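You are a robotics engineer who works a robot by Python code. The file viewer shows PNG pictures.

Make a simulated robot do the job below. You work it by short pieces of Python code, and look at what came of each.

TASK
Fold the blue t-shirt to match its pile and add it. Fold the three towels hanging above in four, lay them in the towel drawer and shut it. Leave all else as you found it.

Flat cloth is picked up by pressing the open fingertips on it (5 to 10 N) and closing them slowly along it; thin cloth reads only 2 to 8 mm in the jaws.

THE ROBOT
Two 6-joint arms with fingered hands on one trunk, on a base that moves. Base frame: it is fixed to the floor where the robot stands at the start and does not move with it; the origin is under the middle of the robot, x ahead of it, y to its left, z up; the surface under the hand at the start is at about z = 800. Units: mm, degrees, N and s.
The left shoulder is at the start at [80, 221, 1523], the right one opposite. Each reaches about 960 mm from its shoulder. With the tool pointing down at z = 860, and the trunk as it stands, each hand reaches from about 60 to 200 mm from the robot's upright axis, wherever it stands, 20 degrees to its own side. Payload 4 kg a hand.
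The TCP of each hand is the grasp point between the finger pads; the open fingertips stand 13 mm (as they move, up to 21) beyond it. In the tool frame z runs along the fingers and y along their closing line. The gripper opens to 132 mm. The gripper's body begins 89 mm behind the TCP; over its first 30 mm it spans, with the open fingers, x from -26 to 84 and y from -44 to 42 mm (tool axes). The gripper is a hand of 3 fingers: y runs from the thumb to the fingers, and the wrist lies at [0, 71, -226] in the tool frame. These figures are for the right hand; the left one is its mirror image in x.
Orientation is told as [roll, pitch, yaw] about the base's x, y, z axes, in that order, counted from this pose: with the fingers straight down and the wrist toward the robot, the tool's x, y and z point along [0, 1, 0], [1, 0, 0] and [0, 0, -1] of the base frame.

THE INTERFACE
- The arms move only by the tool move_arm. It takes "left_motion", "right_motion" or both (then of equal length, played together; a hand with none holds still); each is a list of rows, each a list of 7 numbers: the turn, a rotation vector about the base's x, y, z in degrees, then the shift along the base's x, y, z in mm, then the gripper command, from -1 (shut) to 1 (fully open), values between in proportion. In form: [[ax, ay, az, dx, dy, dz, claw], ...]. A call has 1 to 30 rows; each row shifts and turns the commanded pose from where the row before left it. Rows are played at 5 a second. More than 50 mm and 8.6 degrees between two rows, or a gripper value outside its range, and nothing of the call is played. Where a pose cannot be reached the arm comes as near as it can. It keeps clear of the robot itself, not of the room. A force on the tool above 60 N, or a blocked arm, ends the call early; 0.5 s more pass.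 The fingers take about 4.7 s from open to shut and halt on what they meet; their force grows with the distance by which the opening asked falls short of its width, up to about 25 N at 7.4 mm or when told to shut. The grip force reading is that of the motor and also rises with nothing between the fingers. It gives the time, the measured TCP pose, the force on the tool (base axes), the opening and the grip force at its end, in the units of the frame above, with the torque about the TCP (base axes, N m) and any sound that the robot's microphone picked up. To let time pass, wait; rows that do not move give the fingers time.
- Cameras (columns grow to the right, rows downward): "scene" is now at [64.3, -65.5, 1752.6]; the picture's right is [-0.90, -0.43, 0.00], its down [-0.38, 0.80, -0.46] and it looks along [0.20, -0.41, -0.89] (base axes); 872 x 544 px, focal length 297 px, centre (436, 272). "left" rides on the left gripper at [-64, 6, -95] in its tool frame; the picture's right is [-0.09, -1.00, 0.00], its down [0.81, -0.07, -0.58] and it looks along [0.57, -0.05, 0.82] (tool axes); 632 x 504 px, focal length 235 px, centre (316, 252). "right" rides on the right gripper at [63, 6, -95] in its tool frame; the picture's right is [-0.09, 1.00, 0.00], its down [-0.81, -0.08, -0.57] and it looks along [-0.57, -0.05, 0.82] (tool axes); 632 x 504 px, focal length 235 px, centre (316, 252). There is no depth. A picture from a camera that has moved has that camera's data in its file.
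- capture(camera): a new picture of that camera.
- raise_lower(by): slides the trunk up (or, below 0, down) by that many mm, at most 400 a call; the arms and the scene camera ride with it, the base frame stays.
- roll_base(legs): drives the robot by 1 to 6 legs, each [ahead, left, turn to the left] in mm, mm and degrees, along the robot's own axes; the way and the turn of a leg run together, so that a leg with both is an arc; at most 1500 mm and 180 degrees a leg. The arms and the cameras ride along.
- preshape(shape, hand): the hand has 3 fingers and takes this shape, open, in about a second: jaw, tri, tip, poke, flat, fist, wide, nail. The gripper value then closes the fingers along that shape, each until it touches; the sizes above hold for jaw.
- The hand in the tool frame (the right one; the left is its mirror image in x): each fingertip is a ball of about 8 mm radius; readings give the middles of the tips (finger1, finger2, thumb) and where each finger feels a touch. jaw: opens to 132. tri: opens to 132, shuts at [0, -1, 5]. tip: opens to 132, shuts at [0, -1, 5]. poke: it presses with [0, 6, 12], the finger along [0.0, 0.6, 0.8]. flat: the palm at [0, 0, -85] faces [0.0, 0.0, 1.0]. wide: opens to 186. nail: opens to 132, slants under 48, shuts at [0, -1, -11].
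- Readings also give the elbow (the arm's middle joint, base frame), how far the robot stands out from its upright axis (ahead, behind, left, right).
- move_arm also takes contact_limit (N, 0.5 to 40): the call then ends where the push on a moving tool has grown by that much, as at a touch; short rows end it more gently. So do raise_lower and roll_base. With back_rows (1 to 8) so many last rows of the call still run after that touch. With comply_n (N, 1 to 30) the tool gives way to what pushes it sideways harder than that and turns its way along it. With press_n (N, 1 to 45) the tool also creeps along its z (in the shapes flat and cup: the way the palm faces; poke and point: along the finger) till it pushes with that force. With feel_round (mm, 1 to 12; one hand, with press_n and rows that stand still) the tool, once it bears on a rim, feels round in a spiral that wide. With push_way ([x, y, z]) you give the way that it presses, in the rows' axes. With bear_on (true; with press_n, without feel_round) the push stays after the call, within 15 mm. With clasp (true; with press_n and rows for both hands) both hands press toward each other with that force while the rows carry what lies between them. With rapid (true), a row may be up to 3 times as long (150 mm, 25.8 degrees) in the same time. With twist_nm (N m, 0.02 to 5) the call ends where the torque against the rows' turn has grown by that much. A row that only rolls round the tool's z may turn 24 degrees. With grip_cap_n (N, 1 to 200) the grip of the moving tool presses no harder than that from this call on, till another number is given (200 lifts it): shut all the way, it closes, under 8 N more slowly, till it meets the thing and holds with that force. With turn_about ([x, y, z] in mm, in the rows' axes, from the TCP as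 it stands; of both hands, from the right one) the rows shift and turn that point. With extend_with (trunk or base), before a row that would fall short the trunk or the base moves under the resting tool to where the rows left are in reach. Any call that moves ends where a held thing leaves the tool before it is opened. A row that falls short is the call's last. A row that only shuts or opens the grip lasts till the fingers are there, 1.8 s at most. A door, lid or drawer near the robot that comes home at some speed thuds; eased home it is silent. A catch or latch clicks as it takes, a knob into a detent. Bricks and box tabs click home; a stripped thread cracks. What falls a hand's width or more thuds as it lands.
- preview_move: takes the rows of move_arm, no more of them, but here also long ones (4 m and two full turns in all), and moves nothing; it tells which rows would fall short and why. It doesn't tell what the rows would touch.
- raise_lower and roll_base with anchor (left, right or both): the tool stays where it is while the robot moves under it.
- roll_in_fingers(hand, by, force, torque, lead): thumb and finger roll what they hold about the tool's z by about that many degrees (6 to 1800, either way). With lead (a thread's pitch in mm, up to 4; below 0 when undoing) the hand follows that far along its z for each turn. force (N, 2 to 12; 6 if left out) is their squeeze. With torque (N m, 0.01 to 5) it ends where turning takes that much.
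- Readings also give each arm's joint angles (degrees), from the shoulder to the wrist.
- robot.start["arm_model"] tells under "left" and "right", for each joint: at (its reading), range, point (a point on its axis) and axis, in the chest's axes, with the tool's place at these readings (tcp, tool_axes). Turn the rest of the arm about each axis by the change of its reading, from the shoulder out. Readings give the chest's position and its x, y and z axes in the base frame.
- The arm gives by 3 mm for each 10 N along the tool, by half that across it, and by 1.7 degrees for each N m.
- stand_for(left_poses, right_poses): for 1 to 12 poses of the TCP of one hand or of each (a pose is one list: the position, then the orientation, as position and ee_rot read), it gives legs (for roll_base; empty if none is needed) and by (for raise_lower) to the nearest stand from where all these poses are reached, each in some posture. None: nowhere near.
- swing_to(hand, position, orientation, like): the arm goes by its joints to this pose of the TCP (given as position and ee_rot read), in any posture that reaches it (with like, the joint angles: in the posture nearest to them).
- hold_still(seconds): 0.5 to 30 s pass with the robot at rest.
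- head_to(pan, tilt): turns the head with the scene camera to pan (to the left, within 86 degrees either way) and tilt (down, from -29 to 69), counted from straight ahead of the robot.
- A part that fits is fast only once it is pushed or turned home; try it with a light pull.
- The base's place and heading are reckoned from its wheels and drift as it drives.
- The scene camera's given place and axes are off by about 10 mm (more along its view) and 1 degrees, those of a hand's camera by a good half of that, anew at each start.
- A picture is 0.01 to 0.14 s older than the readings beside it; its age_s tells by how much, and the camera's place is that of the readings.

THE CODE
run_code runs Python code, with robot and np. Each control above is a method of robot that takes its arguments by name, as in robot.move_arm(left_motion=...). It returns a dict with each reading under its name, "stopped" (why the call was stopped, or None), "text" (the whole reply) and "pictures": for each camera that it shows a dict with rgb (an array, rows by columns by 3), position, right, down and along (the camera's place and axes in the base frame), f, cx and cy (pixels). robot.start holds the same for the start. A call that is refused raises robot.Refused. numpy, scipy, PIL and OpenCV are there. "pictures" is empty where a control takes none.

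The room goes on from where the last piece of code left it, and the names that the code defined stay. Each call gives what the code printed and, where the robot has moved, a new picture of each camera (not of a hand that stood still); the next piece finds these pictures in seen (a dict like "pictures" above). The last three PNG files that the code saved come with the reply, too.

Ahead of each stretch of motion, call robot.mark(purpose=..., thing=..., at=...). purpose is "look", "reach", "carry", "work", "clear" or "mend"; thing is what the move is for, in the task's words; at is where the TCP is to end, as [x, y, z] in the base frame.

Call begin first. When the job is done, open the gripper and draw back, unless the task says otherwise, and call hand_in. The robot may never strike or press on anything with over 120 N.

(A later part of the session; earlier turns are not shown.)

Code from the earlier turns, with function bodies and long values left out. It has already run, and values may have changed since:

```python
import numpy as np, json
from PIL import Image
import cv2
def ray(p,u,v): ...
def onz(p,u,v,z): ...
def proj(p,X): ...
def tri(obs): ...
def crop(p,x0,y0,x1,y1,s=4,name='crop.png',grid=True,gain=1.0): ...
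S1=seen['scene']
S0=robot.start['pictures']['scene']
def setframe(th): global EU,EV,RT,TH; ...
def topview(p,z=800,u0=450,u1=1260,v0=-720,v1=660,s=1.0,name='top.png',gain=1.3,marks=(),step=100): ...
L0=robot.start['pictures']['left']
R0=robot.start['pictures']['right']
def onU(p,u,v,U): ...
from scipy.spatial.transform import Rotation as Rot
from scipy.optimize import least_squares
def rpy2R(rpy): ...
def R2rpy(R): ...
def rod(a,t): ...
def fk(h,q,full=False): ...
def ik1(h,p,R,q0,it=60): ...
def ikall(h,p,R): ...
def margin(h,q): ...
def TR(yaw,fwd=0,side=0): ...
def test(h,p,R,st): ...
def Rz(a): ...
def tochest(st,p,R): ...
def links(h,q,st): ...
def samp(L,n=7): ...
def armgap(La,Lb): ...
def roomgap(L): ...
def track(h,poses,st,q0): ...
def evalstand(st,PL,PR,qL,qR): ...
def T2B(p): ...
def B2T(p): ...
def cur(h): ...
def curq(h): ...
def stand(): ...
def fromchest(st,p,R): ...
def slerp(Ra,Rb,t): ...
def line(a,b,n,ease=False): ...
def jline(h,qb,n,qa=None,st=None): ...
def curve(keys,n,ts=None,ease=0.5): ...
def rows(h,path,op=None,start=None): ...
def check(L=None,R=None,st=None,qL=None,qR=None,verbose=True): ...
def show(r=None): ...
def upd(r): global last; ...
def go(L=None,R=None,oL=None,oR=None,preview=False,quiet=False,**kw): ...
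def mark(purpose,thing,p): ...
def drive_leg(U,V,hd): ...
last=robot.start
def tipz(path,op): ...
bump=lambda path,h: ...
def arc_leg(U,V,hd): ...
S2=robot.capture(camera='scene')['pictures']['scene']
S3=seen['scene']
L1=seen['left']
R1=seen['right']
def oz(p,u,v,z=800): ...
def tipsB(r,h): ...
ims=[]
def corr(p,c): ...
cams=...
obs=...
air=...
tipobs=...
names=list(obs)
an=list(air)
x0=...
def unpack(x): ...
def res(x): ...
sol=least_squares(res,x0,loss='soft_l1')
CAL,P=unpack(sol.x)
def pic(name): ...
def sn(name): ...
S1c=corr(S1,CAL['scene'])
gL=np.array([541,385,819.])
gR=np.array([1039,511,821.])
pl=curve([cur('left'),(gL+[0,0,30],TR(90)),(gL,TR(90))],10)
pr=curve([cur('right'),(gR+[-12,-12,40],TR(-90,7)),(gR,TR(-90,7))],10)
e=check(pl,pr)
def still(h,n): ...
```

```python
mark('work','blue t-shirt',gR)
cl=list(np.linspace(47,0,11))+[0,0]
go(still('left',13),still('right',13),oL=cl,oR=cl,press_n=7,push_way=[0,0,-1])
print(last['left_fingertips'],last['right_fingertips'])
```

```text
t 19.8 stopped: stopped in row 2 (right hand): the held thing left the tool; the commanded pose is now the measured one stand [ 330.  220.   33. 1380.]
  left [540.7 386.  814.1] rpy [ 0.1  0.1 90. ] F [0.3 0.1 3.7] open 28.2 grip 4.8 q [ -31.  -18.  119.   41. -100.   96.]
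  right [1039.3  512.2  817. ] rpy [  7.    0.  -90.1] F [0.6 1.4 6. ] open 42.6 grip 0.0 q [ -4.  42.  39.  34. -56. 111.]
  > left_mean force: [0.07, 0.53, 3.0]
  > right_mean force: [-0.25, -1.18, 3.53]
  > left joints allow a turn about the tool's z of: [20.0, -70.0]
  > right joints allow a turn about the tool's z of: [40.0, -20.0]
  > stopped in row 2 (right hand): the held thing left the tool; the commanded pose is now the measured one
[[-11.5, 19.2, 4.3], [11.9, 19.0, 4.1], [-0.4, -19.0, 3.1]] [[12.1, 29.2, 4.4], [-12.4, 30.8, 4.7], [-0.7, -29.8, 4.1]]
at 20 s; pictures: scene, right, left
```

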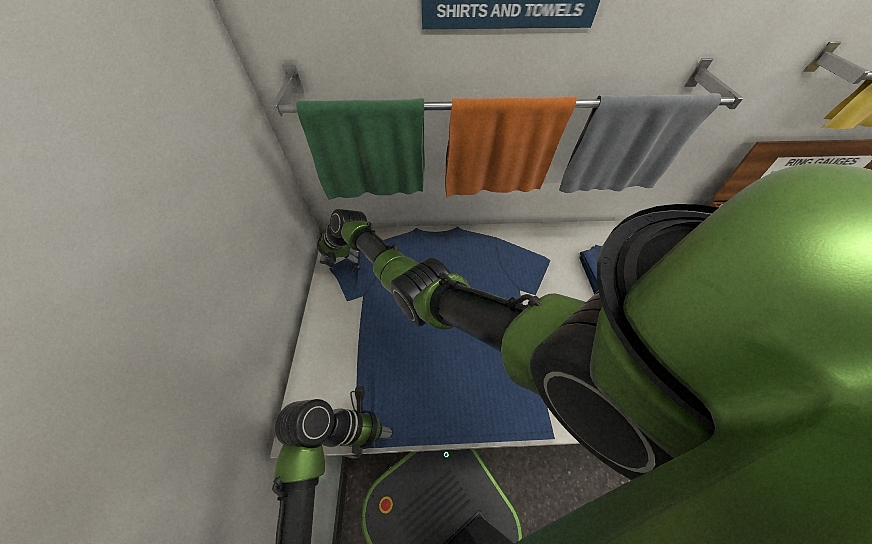

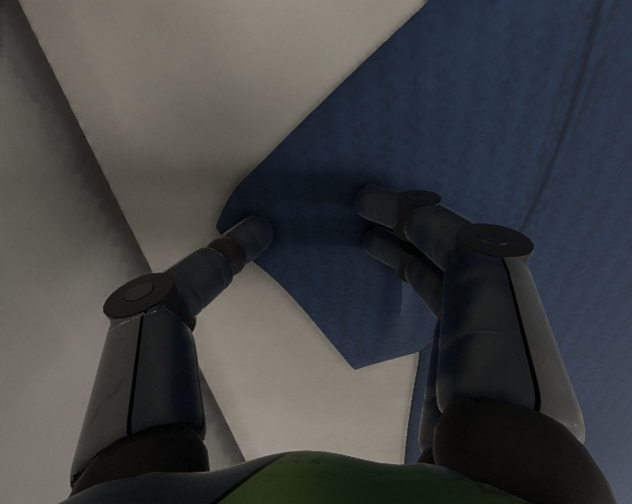

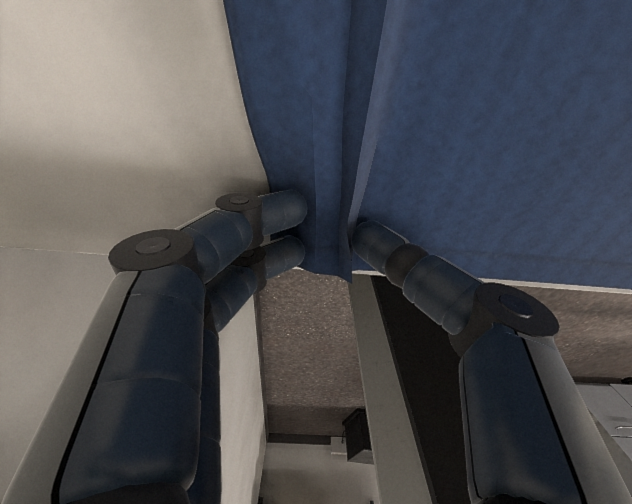

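```python
go(still('left',8),still('right',8),oL=0,oR=0,press_n=7,push_way=[0,0,-1])
print(last['left_fingertips'],last['right_fingertips'])
```

```text
t 24.8 stopped: None stand [ 330.  220.   33. 1380.]
  left [541.1 385.3 812.2] rpy [ 0.1  0.1 90. ] F [ 0.2 -0.3  6.6] open 12.6 grip 25.3 q [-31. -18. 119.  41. -99.  96.]
  right [1039.2  510.8  816.4] rpy [  7.    0.1 -90. ] F [-0.4 -1.5  7.6] open 0.0 grip 24.9 q [ -4.  42.  39.  34. -56. 111.]
  > left_mean force: [0.26, -0.28, 6.88]
  > right_mean force: [-0.44, -1.84, 6.72]
  > left joints allow a turn about the tool's z of: [20.0, -70.0]
  > right joints allow a turn about the tool's z of: [40.0, -20.0]
[[-12.1, 8.7, 2.4], [12.0, 7.2, 1.9], [0.3, -7.3, -0.4]] [[12.8, 5.2, 6.1], [-12.0, 7.9, 5.8], [0.4, -3.5, 4.5]]
at 25 s; pictures: scene, right, left
```

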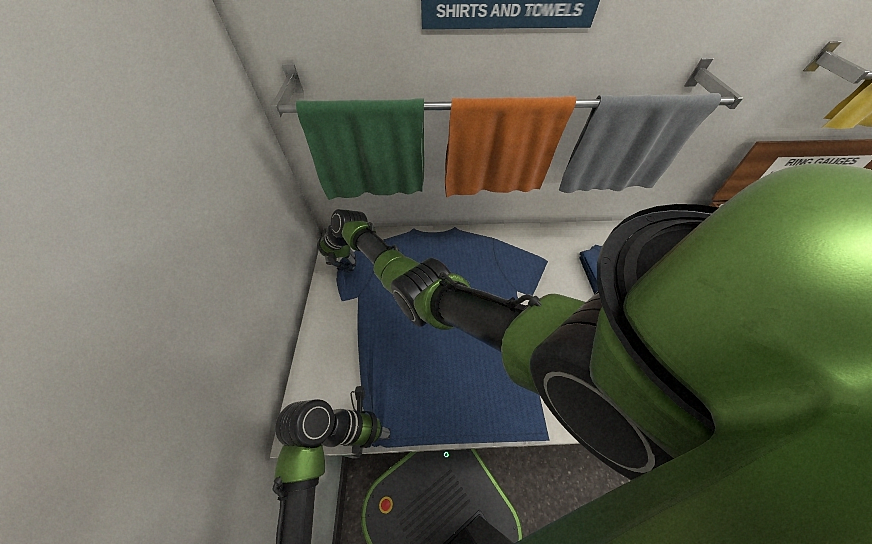

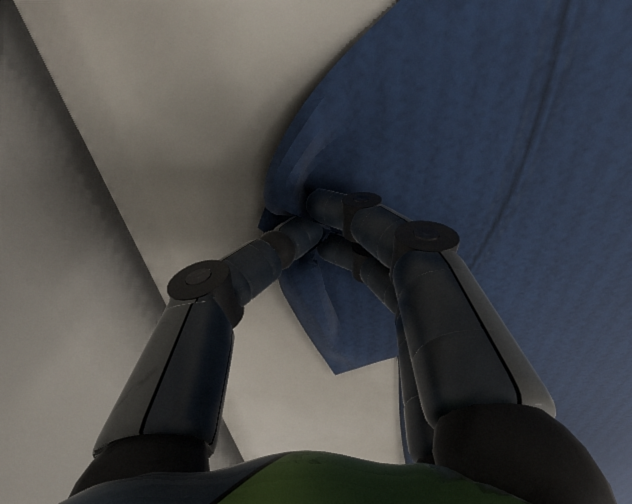

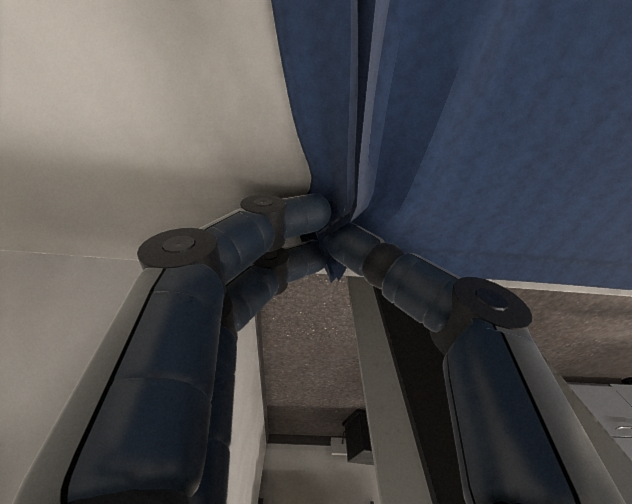

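```python
crop(seen['right'],220,110,440,330,5,'a.png',gain=2.2)
crop(seen['left'],220,110,440,330,5,'b.png',gain=2.2)
_=topview(sn('scene'),name='c.png')
print(last['text'])
```

```text
time_s: 24.8
left_position: [640.2, 177.0, 812.2]
left_ee_rot: [0.1, 0.1, 70.0]
left_contact_force: [0.1, -0.4, 6.6]
left_mean force: [0.26, -0.28, 6.88]
left_moment: [-0.03, 0.0, 0.01]
left_opening: 12.6
left_grip_force: 25.3
left_shape: jaw
left_fingertips: [[-12.1, 8.7, 2.4], [12.0, 7.2, 1.9], [0.3, -7.3, -0.4]]
left_joint angles: [-31.0, -17.9, 0.0, 118.6, 40.7, -99.3, 95.6]
left_elbow: [338.0, 351.0, 1012.0]
right_position: [1151.2, 124.6, 816.4]
right_ee_rot: [7.0, 0.1, -110.0]
right_contact_force: [-0.9, -1.3, 7.6]
right_mean force: [-0.44, -1.84, 6.72]
right_moment: [0.04, 0.11, 0.04]
right_opening: 0.0
right_grip_force: 24.9
right_shape: jaw
right_fingertips: [[12.8, 5.2, 6.1], [-12.0, 7.9, 5.8], [0.4, -3.5, 4.5]]
right_joint angles: [-3.5, 42.4, 0.0, 39.1, 34.2, -55.7, 110.6]
right_elbow: [780.0, -26.0, 1129.0]
left joints allow a turn about the tool's z of: [20.0, -70.0]
right joints allow a turn about the tool's z of: [40.0, -20.0]
trunk travel left (down, up): [-633.0, 207.0]
robot x, y, heading: [380.7, 91.7, 12.5]
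stands out: [820.0, 290.0, 330.0, 300.0]
chest position: [385.5, 93.6, 1380.2]
chest axes: [[0.9754, 0.2205, -0.0014], [-0.2205, 0.9754, 0.0001], [0.0013, 0.0002, 1.0]]
head pan, tilt: [-35.1, 55.1]
at 25 s; pictures: a.png, b.png, c.png
```

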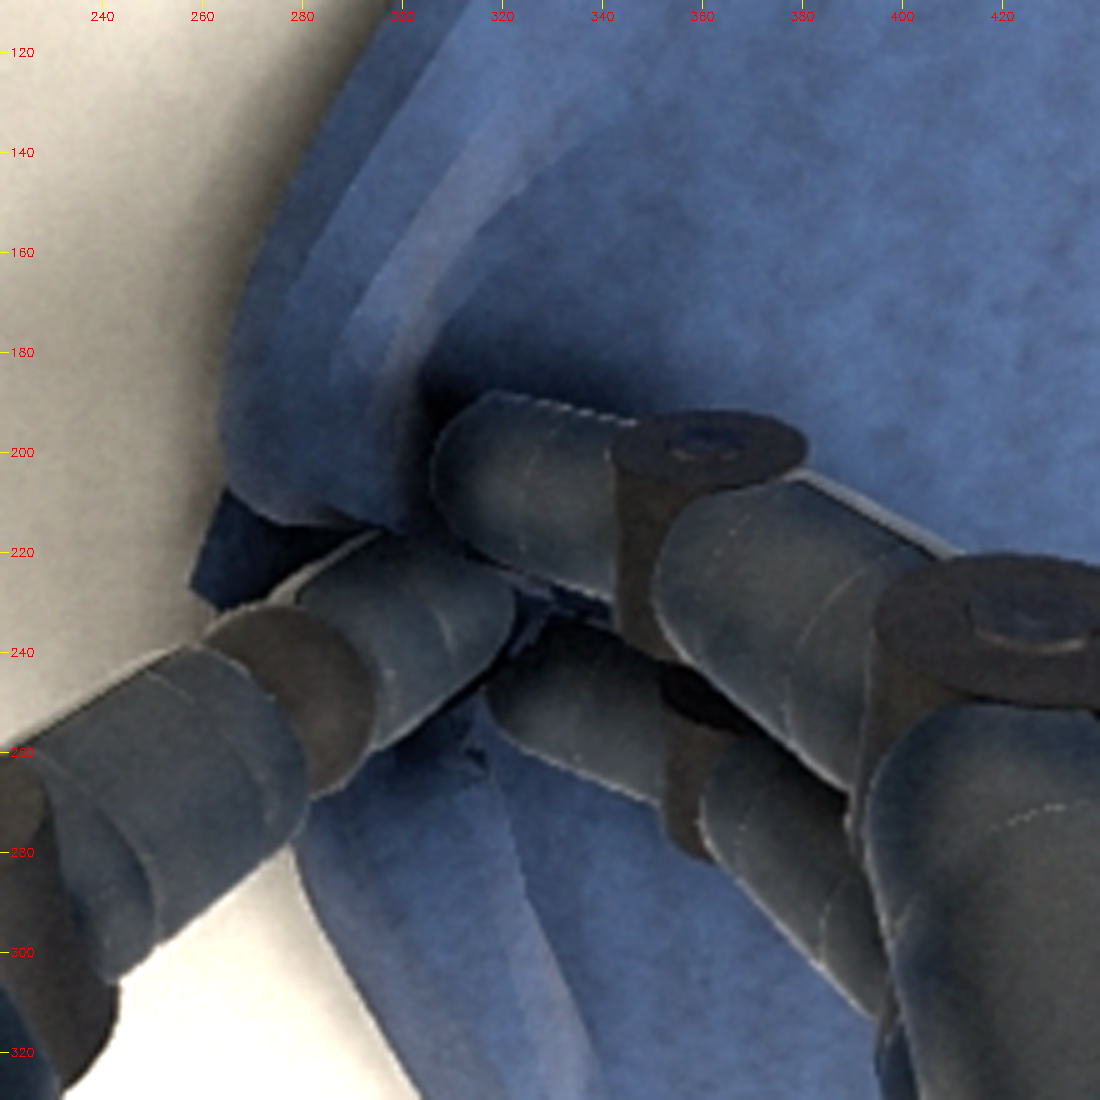

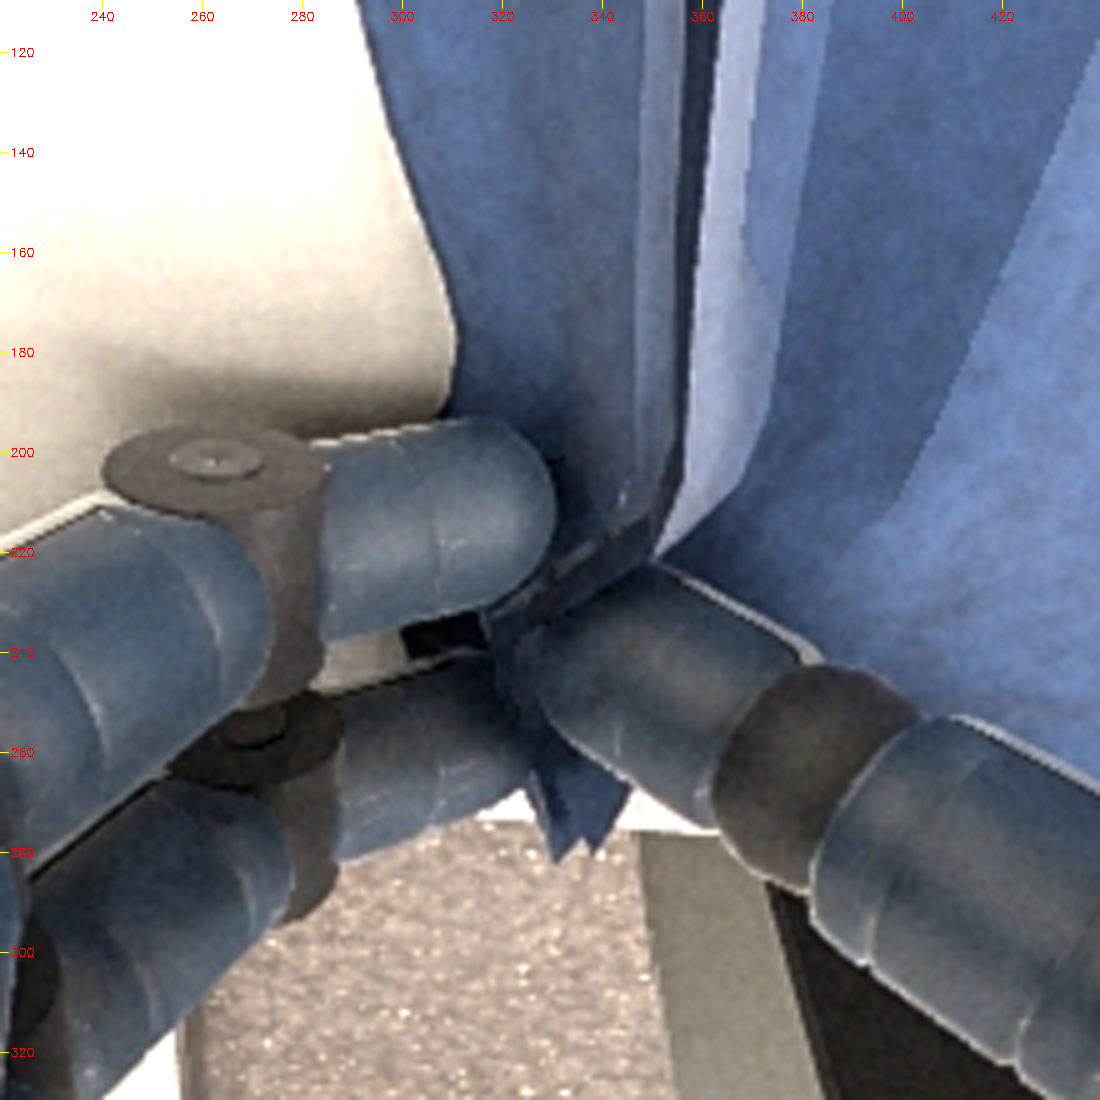

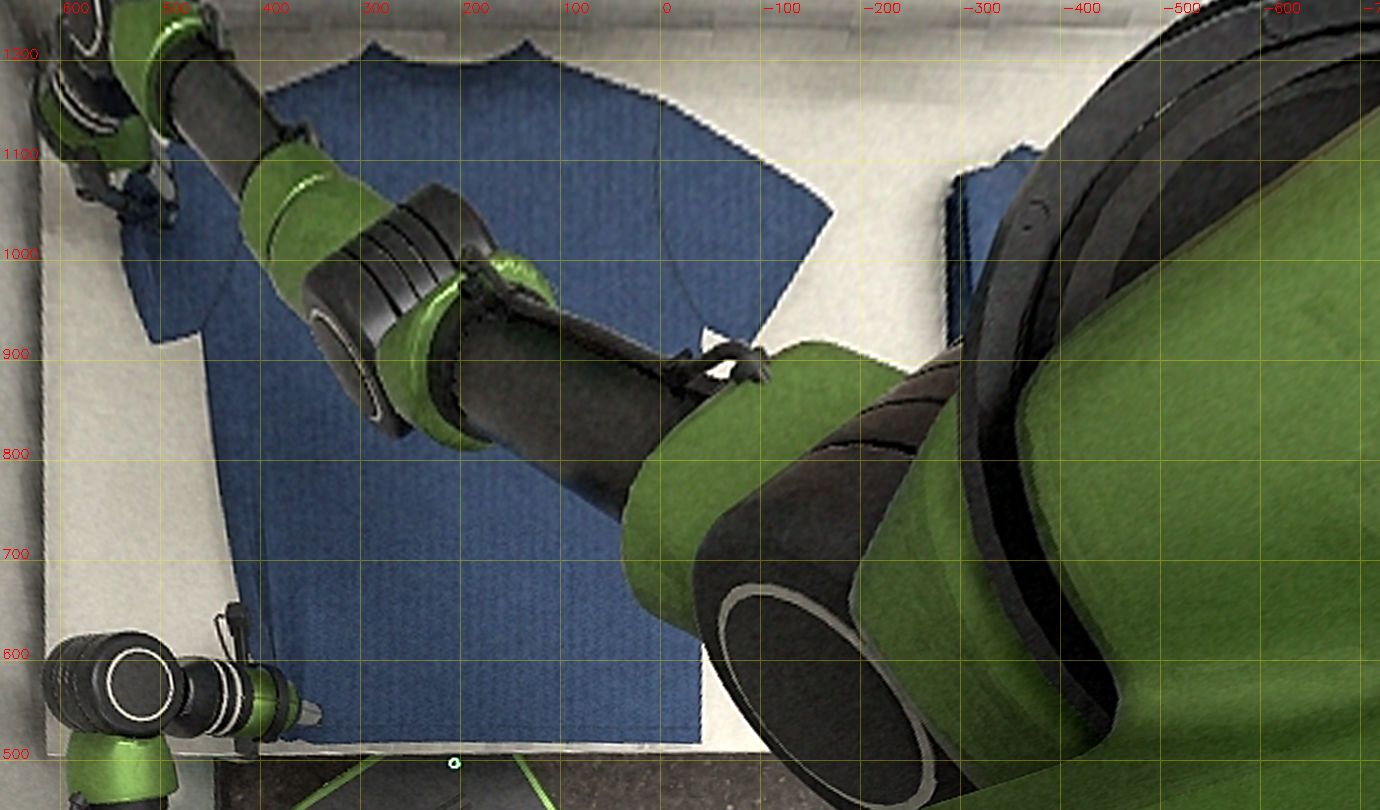

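```python
st=stand()
for tl in (0,15,25,35,45):
  for yw in (90,105,120):
   for fw in (0,15):
    a,ea=ik1('left',*tochest(st,(541,310,835),TR(yw,fw,tl)),curq('left'))
    b,eb=ik1('right',*tochest(st,(1039,200,835),TR(-90,7,tl)),curq('right'))
    print(tl,yw,fw,round(ea),round(eb),a.round(),b.round(),round(armgap(links('left',a,st),links('right',b,st))))
```

```text
0 90 0 0 0 [-47. -16. 121.  39. -93. 110.] [ 27.  19.  81.  39. -88.  96.] 160
0 90 15 0 0 [-51. -25. 126.  35. -76. 102.] [ 27.  19.  81.  39. -88.  96.] 173
0 105 0 0 0 [-49. -19. 123.  34. -83. 123.] [ 27.  19.  81.  39. -88.  96.] 160
0 105 15 0 0 [-53. -28. 127.  31. -64. 115.] [ 27.  19.  81.  39. -88.  96.] 178
0 120 0 0 0 [-51. -21. 125.  26. -73. 138.] [ 27.  19.  81.  39. -88.  96.] 160
0 120 15 0 0 [-57. -30. 127.  22. -53. 133.] [ 27.  19.  81.  39. -88.  96.] 178
15 90 0 0 0 [-59. -12. 119.  23. -95. 120.] [ 33.  18.  77.  55. -89.  89.] 141
15 90 15 0 0 [-65. -21. 125.  15. -80. 117.] [ 33.  18.  77.  55. -89.  89.] 164
15 105 0 0 0 [-61. -15. 121.  16. -87. 133.] [ 33.  18.  77.  55. -89.  89.] 144
15 105 15 0 0 [-67. -23. 126.   8. -70. 132.] [ 33.  18.  77.  55. -89.  89.] 168
15 120 0 0 0 [-64. -17. 123.   7. -79. 149.] [ 33.  18.  77.  55. -89.  89.] 145
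15 120 15 0 0 [-71. -25. 126.  -3. -62. 151.] [ 33.  18.  77.  55. -89.  89.] 168
25 90 0 0 0 [-65.  -9. 116.  13. -99. 125.] [ 37.  19.  72.  65. -90.  84.] 126
25 90 15 0 0 [-72. -17. 122.   3. -85. 125.] [ 37.  19.  72.  65. -90.  84.] 154
25 105 0 0 0 [-67. -11. 118.   6. -91. 138.] [ 37.  19.  72.  65. -90.  84.] 130
25 105 15 0 0 [-75. -19. 123.  -4. -76. 140.] [ 37.  19.  72.  65. -90.  84.] 159
25 120 0 0 0 [-70. -13. 119.  -3. -85. 153.] [ 37.  19.  72.  65. -90.  84.] 133
25 120 15 0 0 [-78. -21. 122. -15. -70. 158.] [ 37.  19.  72.  65. -90.  84.] 162
35 90 0 0 0 [ -71.   -6.  112.    4. -103.  129.] [ 40.  21.  64.  75. -92.  78.] 105
35 90 15 0 0 [-78. -13. 117.  -6. -91. 130.] [ 40.  21.  64.  75. -92.  78.] 141
35 105 0 0 0 [-73.  -8. 113.  -3. -96. 142.] [ 40.  21.  64.  75. -92.  78.] 114
35 105 15 0 0 [-81. -15. 118. -14. -83. 144.] [ 40.  21.  64.  75. -92.  78.] 153
35 120 0 0 0 [-76.  -9. 114. -12. -90. 156.] [ 40.  21.  64.  75. -92.  78.] 119
35 120 15 0 0 [-84. -16. 117. -23. -78. 161.] [ 40.  21.  64.  75. -92.  78.] 159
45 90 0 0 0 [ -76.   -2.  105.   -4. -106.  132.] [ 42.  24.  54.  84. -95.  71.] 94
45 90 15 0 0 [-83.  -9. 111. -14. -96. 133.] [ 42.  24.  54.  84. -95.  71.] 136
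45 105 0 0 0 [ -78.   -4.  107.  -11. -100.  144.] [ 42.  24.  54.  84. -95.  71.] 105
45 105 15 0 0 [-85. -11. 111. -21. -90. 147.] [ 42.  24.  54.  84. -95.  71.] 150
45 120 0 0 0 [-81.  -6. 108. -20. -95. 157.] [ 42.  24.  54.  84. -95.  71.] 115
45 120 15 0 0 [-88. -12. 111. -31. -85. 162.] [ 42.  24.  54.  84. -95.  71.] 163
at 25 s; pictures: none, as the robot has not moved
```

```python
kl=[cur('left'),((541,383,824),TR(90,2,3)),((541,372,842),TR(90,5,8))]
kr=[cur('right'),((1039,490,845),TR(-90,11,2)),((1038,420,908),TR(-90,26,8))]
pl=curve(kl,10,ts=[0,.35,1]);pr=curve(kr,10,ts=[0,.35,1])
e=check(pl,pr);assert e['err']<1
mark('work','blue t-shirt',(1039,200,835))
go(pl,pr)
```

```text
ikerr 0.1 margins 16 39 armgap 140 wall/towel/table [69. 17. 97.] end [-41. -20. 126.  31. -95. 103.] [  3.  18.  88.  33. -64. 107.] maxdq [np.float64(1.0), np.float64(7.0)]
  left max step 1.2 4.0
  right max step 3.1 17.2
t 27.3 stopped: None stand [ 331.  220.   33. 1380.]
  left [540.5 372.2 839.4] rpy [-4.8 -8.  90.3] F [ 1.5  1.  -0.2] open 8.7 grip 24.7 q [-42. -20. 126.  31. -95. 103.]
  right [1038.   419.7  905. ] rpy [ 26.1   7.6 -88.4] F [ 1.4 -0.8  2.1] open 0.0 grip 25.1 q [  3.  18.  89.  32. -64. 107.]
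  > left joints allow a turn about the tool's z of: [30.0, -60.0]
  > right joints allow a turn about the tool's z of: [50.0, -100.0]
at 28 s; pictures: scene, right, left
```

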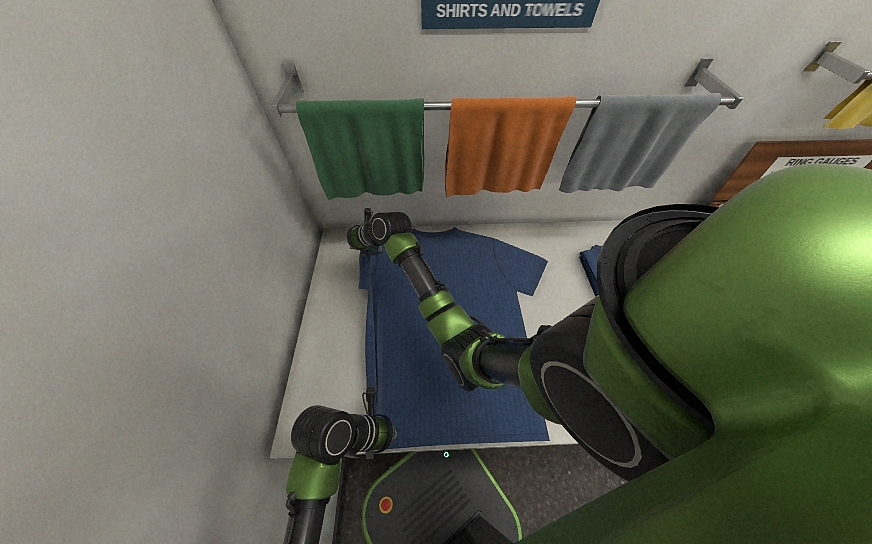

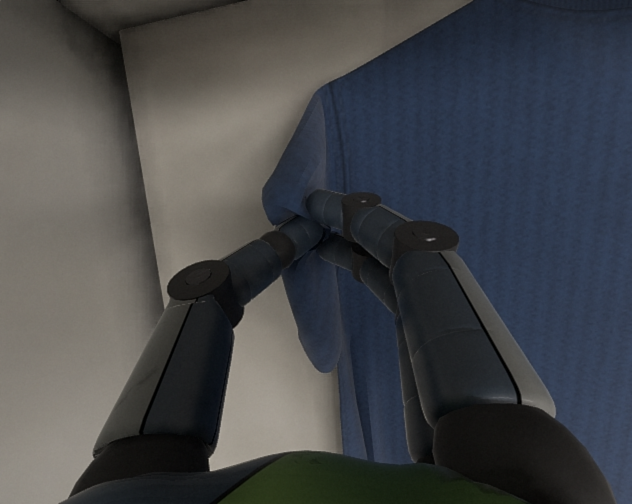

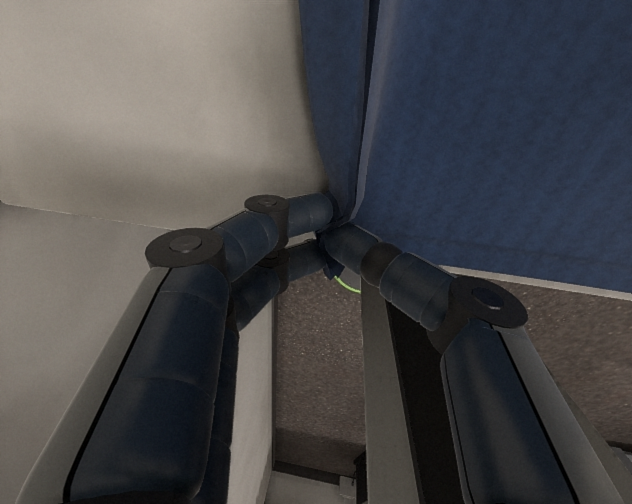

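```python
kl=[cur('left'),((541,352,858),TR(90,7,16)),((541,326,856),TR(90,8,27)),((541,304,838),TR(90,8,35))]
kr=[cur('right'),((1038,346,958),TR(-90,35,17)),((1039,270,905),TR(-90,22,27)),((1040,200,840),TR(-90,8,35))]
pl=curve(kl,20,ts=[0,.33,.66,1]);pr=curve(kr,20,ts=[0,.33,.66,1])
e=check(pl,pr);assert e['err']<1
go(pl,pr,preview=True)
go(pl,pr)
_=topview(sn('scene'),name='c.png')
```

```text
ikerr 0.2 margins 18 23 armgap 104 wall/towel/table [75.  3. 97.] end [-76.  -9. 115.  -1. -97. 130.] [ 40.  20.  66.  75. -92.  78.] maxdq [np.float64(3.0), np.float64(4.0)]
  left max step 2.1 5.2
  right max step 3.1 19.5
every row is in reach
left fingertips at the last pose, as now bent (base frame): [[627.0, 104.0, 841.0], [604.0, 112.0, 838.0], [611.0, 95.0, 835.0]]
right fingertips at the last pose, as now bent (base frame): [[1057.0, -173.0, 834.0], [1034.0, -167.0, 830.0], [1048.0, -162.0, 839.0]]
t 32.7 stopped: None stand [ 331.  219.   33. 1380.]
  left [541.9 303.1 837.9] rpy [ -9.2 -34.8  92.6] F [2.6 0.3 0.5] open 8.1 grip 24.5 q [-76.  -9. 115.  -1. -97. 130.]
  right [1039.9  199.3  840.3] rpy [  9.3  34.9 -87.1] F [1.9 1.1 0.7] open 0.0 grip 24.9 q [ 40.  19.  68.  75. -92.  78.]
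  > left joints allow a turn about the tool's z of: [30.0, -40.0]
  > right joints allow a turn about the tool's z of: [80.0, -40.0]
at 33 s; pictures: scene, right, left, c.png
```

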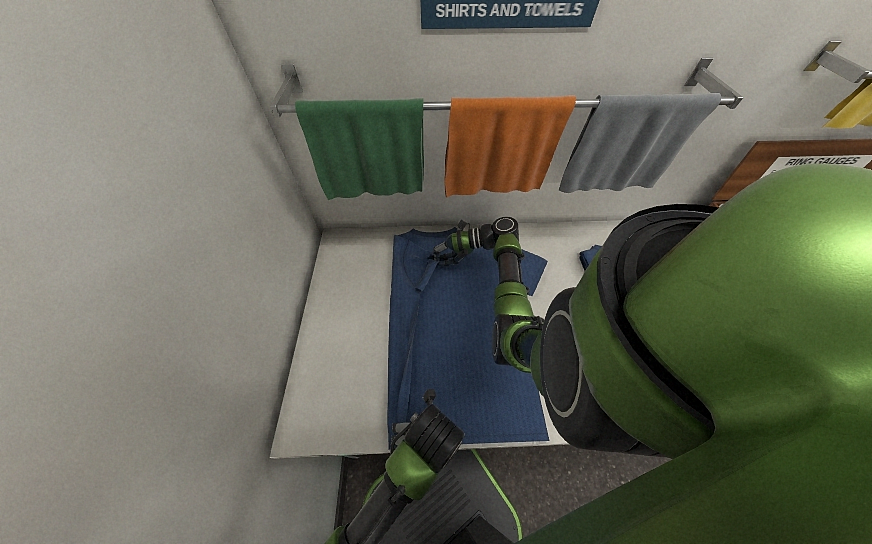

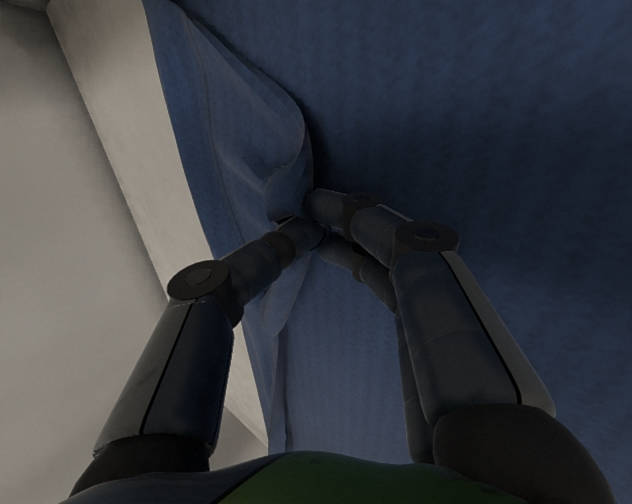

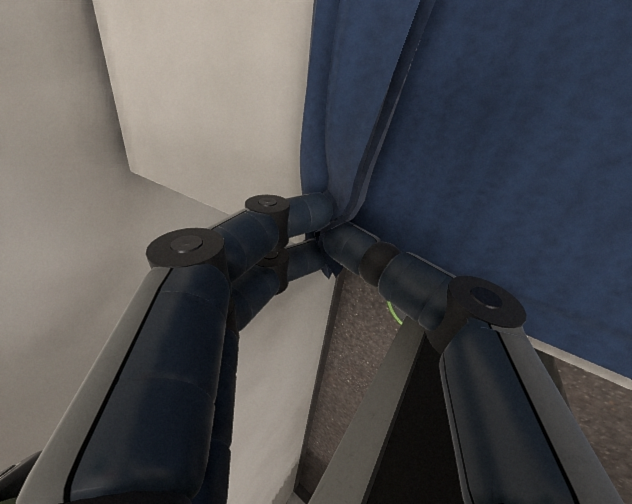

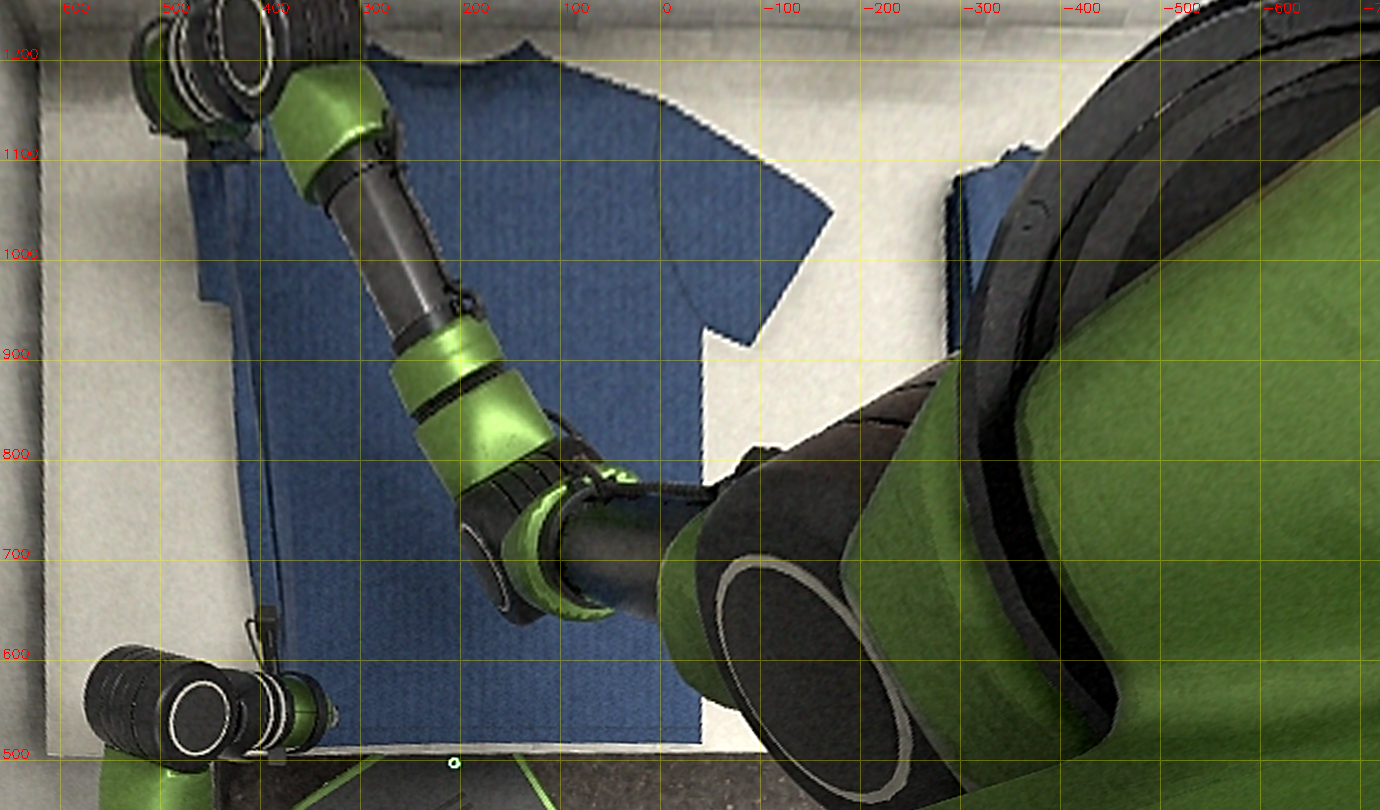

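```python
_=topview(sn('scene'),u0=480,u1=1260,v0=-220,v1=480,s=1.4,name='c.png',gain=1.7,step=50)
```

```text
at 33 s; pictures: c.png
```

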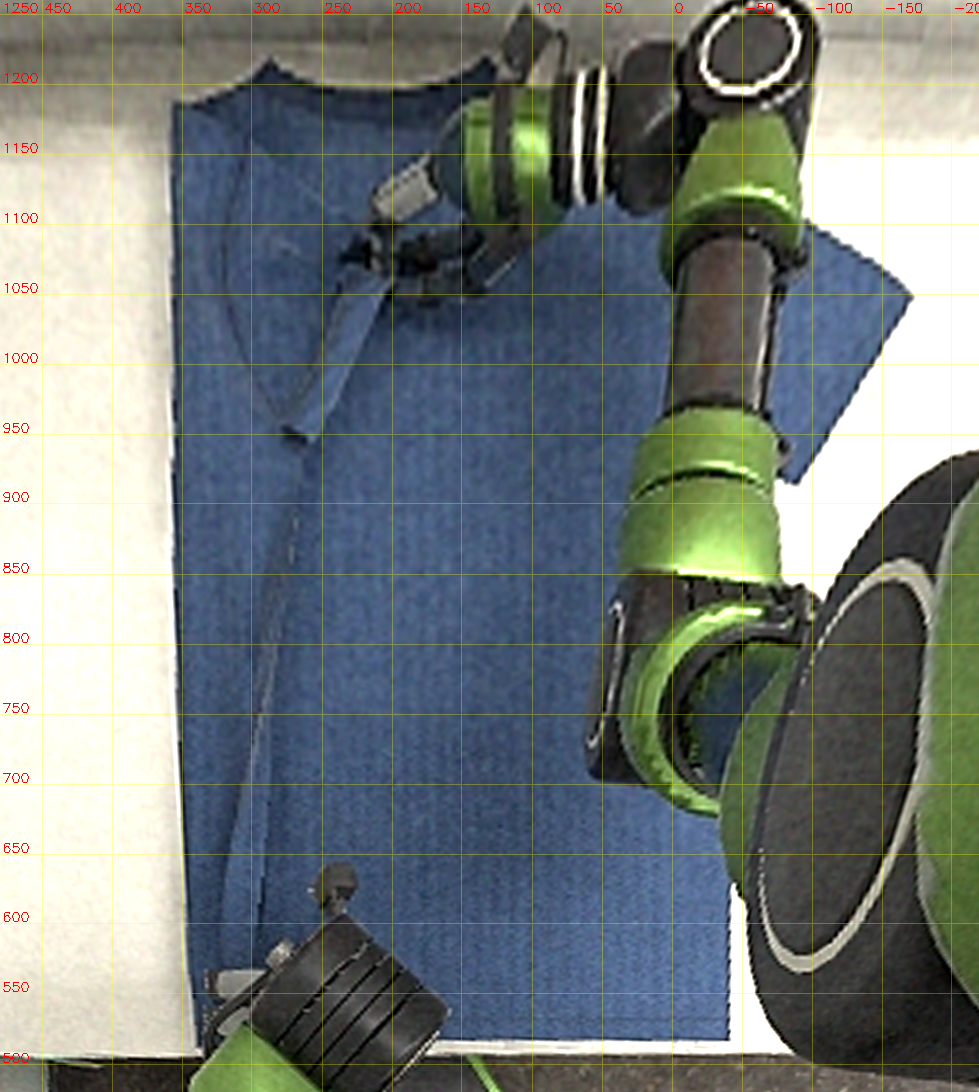

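```python
pl=line(cur('left'),((541,307,838),TR(90,8,35)),3);pr=line(cur('right'),((1041,177,838),TR(-90,8,35)),3)
pl+=line(pl[-1],((541,296,842),TR(90,8,35)),8);pr+=line(pr[-1],((1041,163,842),TR(-90,8,35)),8)
o=[0,0,0]+list(np.linspace(15,52,6))+[52,52]
mark('clear','blue t-shirt',(1041,163,842))
go(pl,pr,oL=o,oR=o)
def tv(name='c.png',u0=480,u1=1260,v0=-220,v1=480,s=1.4,z=803,gain=1.7,**k): topview(pic('scene'),z=z,u0=u0,u1=u1,v0=v0,v1=v1,s=s,name=name,gain=gain,step=50,**k)
tv()
```

```text
t 35.5 stopped: None stand [ 331.  218.   33. 1380.]
  left [540.4 295.8 841.8] rpy [ -9.1 -34.8  93.1] F [2.1 1.1 0.2] open 50.7 grip 0.0 q [-77.  -8. 115.  -1. -98. 131.]
  right [1040.9  164.8  841.5] rpy [  9.3  34.9 -87. ] F [1.9 0.5 1.2] open 51.6 grip 0.1 q [ 44.  21.  66.  75. -96.  77.]
  > left joints allow a turn about the tool's z of: [30.0, -40.0]
  > right joints allow a turn about the tool's z of: [80.0, -40.0]
at 36 s; pictures: scene, right, left, c.png
```

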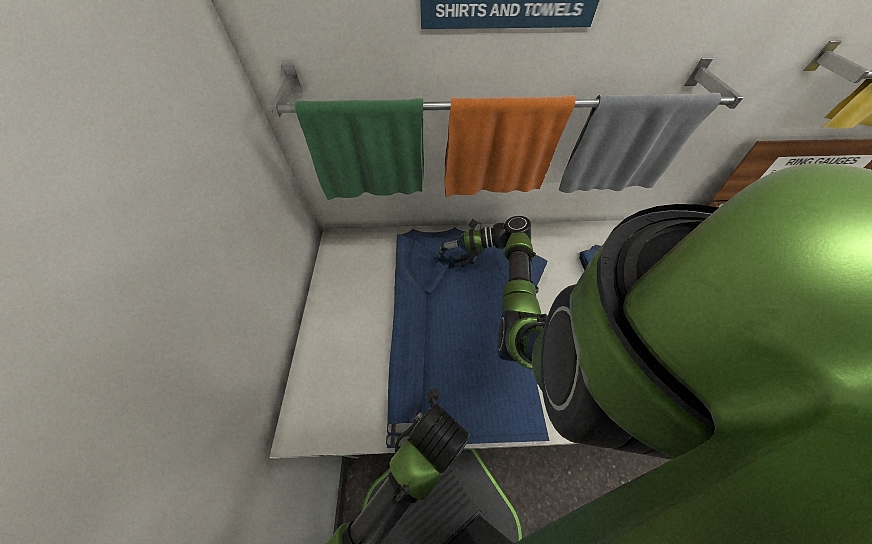

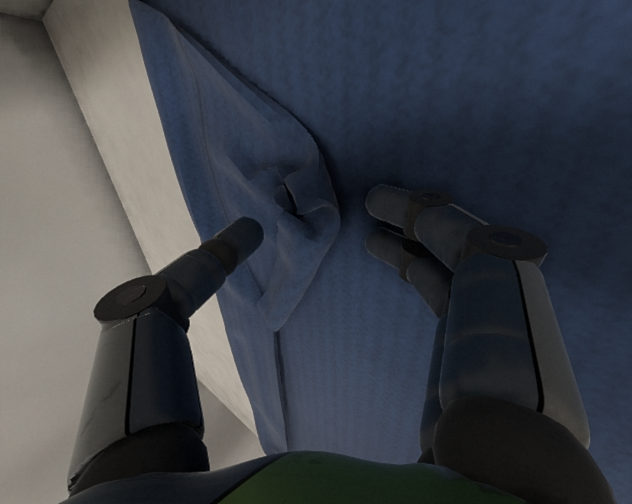

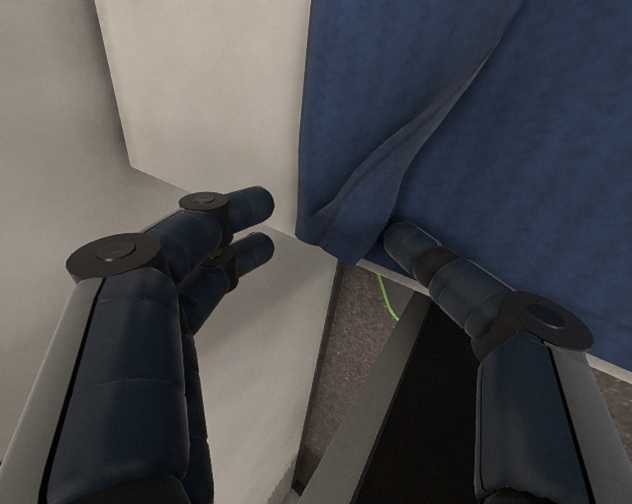

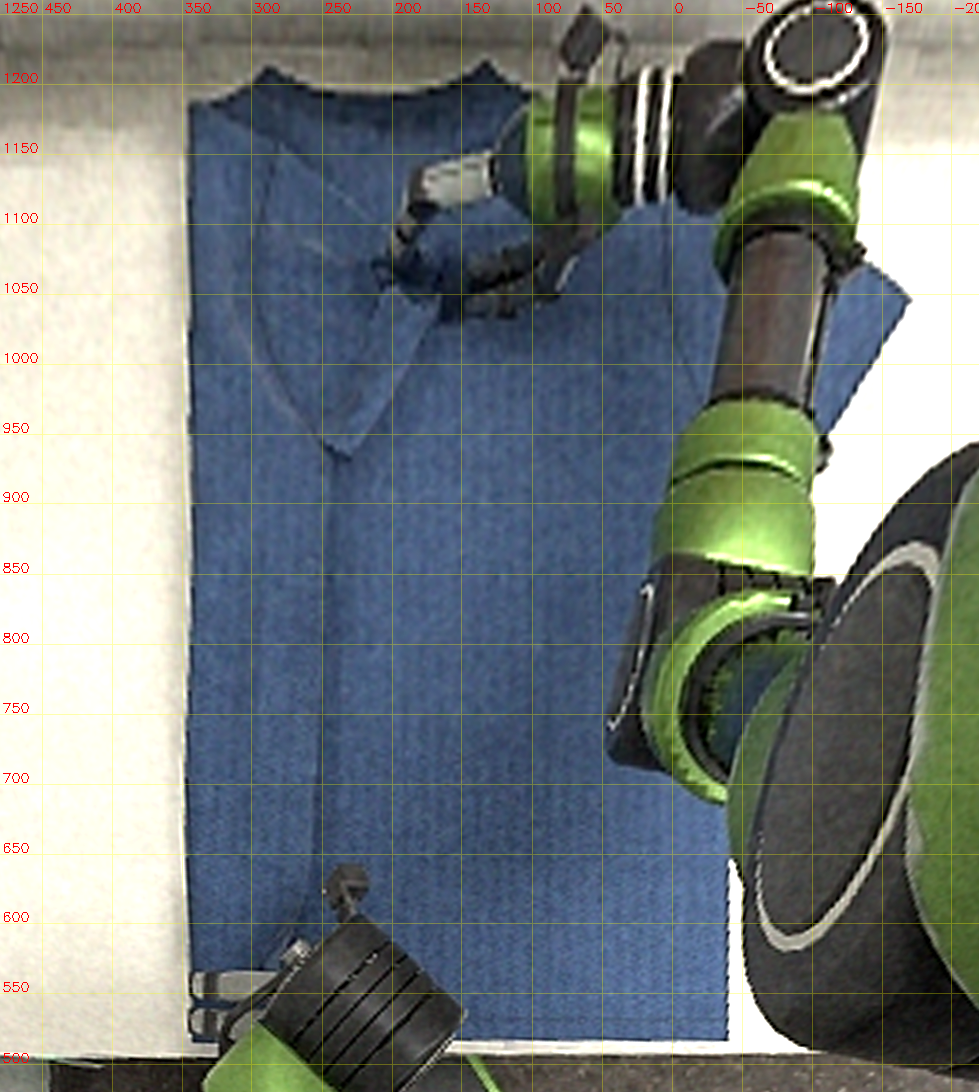

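```python
Lc=sn('left');Rc=sn('right')
crop(Rc,200,100,400,360,4,'a.png',gain=2.4);crop(Lc,270,40,520,290,4,'b.png',gain=2.4)
for z in (806,815,825):
    print(z,'L',[oz(Lc,*q,z).round() for q in [(308,222),(312,243),(353,264),(388,225),(400,178),(470,70),(380,148),(297,235)]])
    print(z,'R',[oz(Rc,*q,z).round() for q in [(283,180),(298,215),(339,215),(320,150),(275,330),(260,300),(265,168)]])
```

```text
806 L [array([528., 332., 806.]), array([515., 326., 806.]), array([513., 294., 806.]), array([543., 281., 806.]), array([568., 282., 806.]), array([610., 269., 806.]), array([579., 296., 806.]), array([516., 339., 806.])]
806 R [array([1057.,  216.,  806.]), array([1034.,  205.,  806.]), array([1039.,  172.,  806.]), array([1076.,  184.,  806.]), array([899., 251., 806.]), array([932., 266., 806.]), array([1064.,  232.,  806.])]
815 L [array([532., 326., 815.]), array([520., 321., 815.]), array([518., 291., 815.]), array([546., 279., 815.]), array([569., 280., 815.]), array([608., 267., 815.]), array([579., 292., 815.]), array([521., 333., 815.])]
815 R [array([1059.,  207.,  815.]), array([1038.,  197.,  815.]), array([1042.,  166.,  815.]), array([1076.,  178.,  815.]), array([913., 239., 815.]), array([944., 254., 815.]), array([1066.,  222.,  815.])]
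825 L [array([537., 319., 825.]), array([525., 314., 825.]), array([524., 288., 825.]), array([550., 276., 825.]), array([570., 277., 825.]), array([606., 266., 825.]), array([580., 289., 825.]), array([526., 326., 825.])]
825 R [array([1061.,  197.,  825.]), array([1042.,  188.,  825.]), array([1046.,  160.,  825.]), array([1077.,  171.,  825.]), array([928., 227., 825.]), array([956., 240., 825.]), array([1067.,  211.,  825.])]
at 36 s; pictures: a.png, b.png
```

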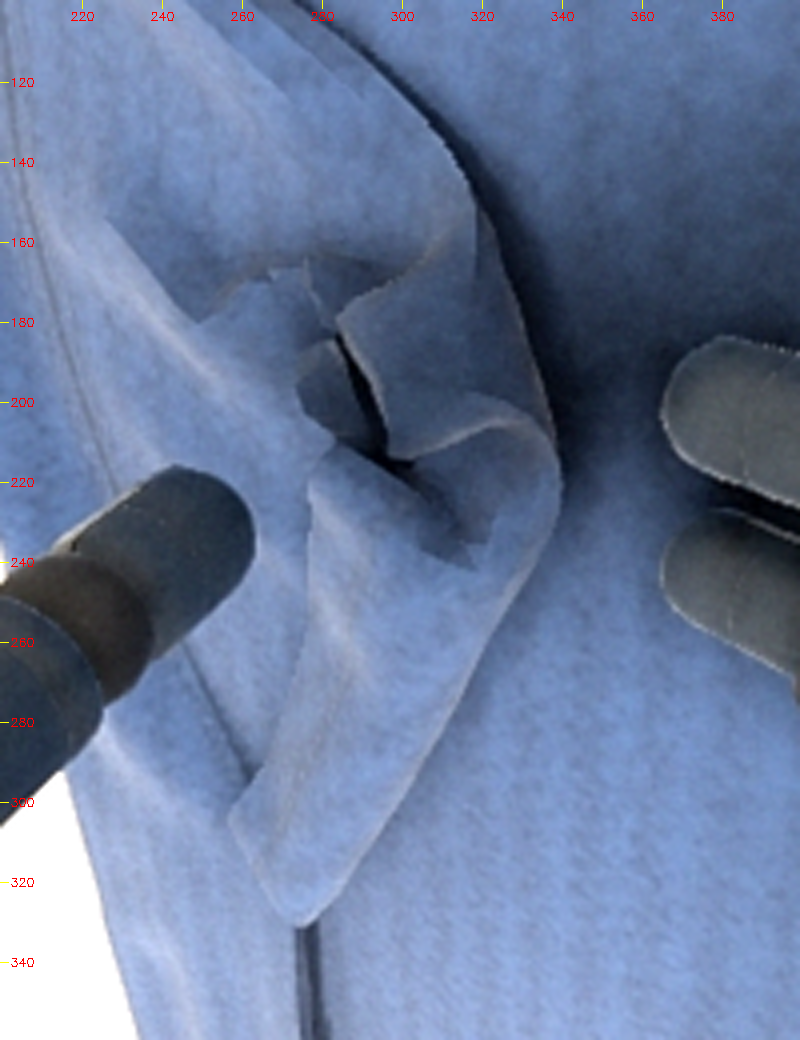

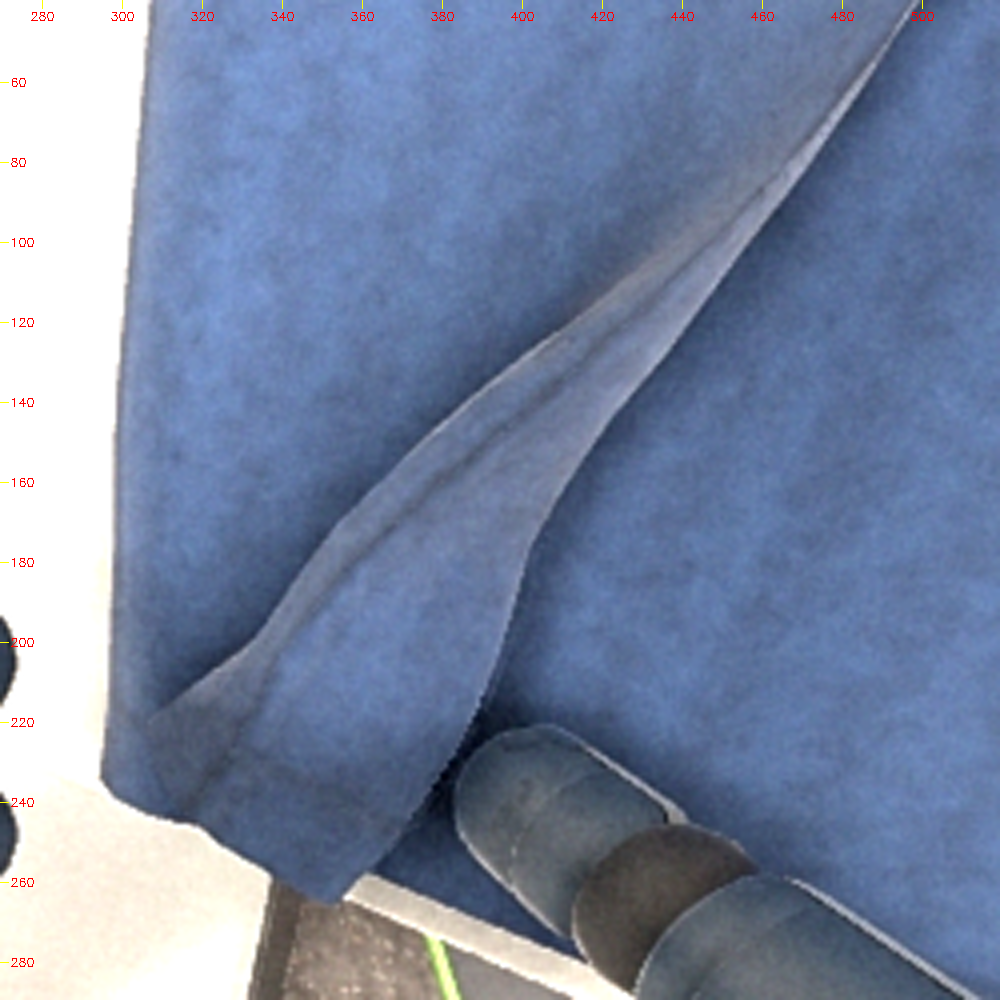

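```python
def bytip(p,R,t): return (np.array(p,float)-R@np.array(t,float),R)
tf=(0,34,5);tt=(0,-35,5)
RL=TR(90,0,-8);RR=TR(-90,4,-8)
kl=[cur('left'),bytip((540,338,835),TR(90,3,10),tf),bytip((539,334,817),RL,tf),bytip((539,290,816),RL,tf),bytip((539,228,816),RL,tf),bytip((541,205,850),RL,tf)]
kr=[cur('right'),bytip((1041,225,842),TR(-90,6,10),tt),bytip((1040,228,817),RR,tt),bytip((1040,170,816),RR,tt),bytip((1042,92,816),RR,tt),bytip((1038,65,850),RR,tt)]
ts=[0,5,9,13,19,22]
pl=curve(kl,24,ts=ts,ease=.2);pr=curve(kr,24,ts=ts,ease=.2)
e=check(pl,pr);assert e['err']<1
print(tipz(pl,52),tipz(pr,52))
mark('work','blue t-shirt',pr[-1][0])
go(pl,pr);tv()
```

```text
ikerr 0.2 margins 19 11 armgap 102 wall/towel/table [ 82.  -3. 105.] end [-66.  -9. 117.  39. -80. 126.] [  42.   21.   83.   33. -104.   87.] maxdq [np.float64(5.0), np.float64(5.0)]
  left max step 4.7 14.2
  right max step 4.6 19.2
808.0 808.1390599292151
t 40.9 stopped: None stand [ 331.  219.   33. 1380.]
  left [541.6 171.9 859.9] rpy [-0.1  7.8 90.1] F [-0.6  0.1  0.3] open 51.0 grip 0.0 q [-66.  -9. 117.  39. -79. 126.]
  right [1037.5   30.3  860.1] rpy [  3.9  -8.  -90.5] F [-0.1 -0.1  0.5] open 51.9 grip 0.0 q [  42.   21.   84.   33. -104.   88.]
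  > left joints allow a turn about the tool's z of: [50.0, -40.0]
  > right joints allow a turn about the tool's z of: [80.0, -20.0]
at 41 s; pictures: scene, right, left, c.png
```

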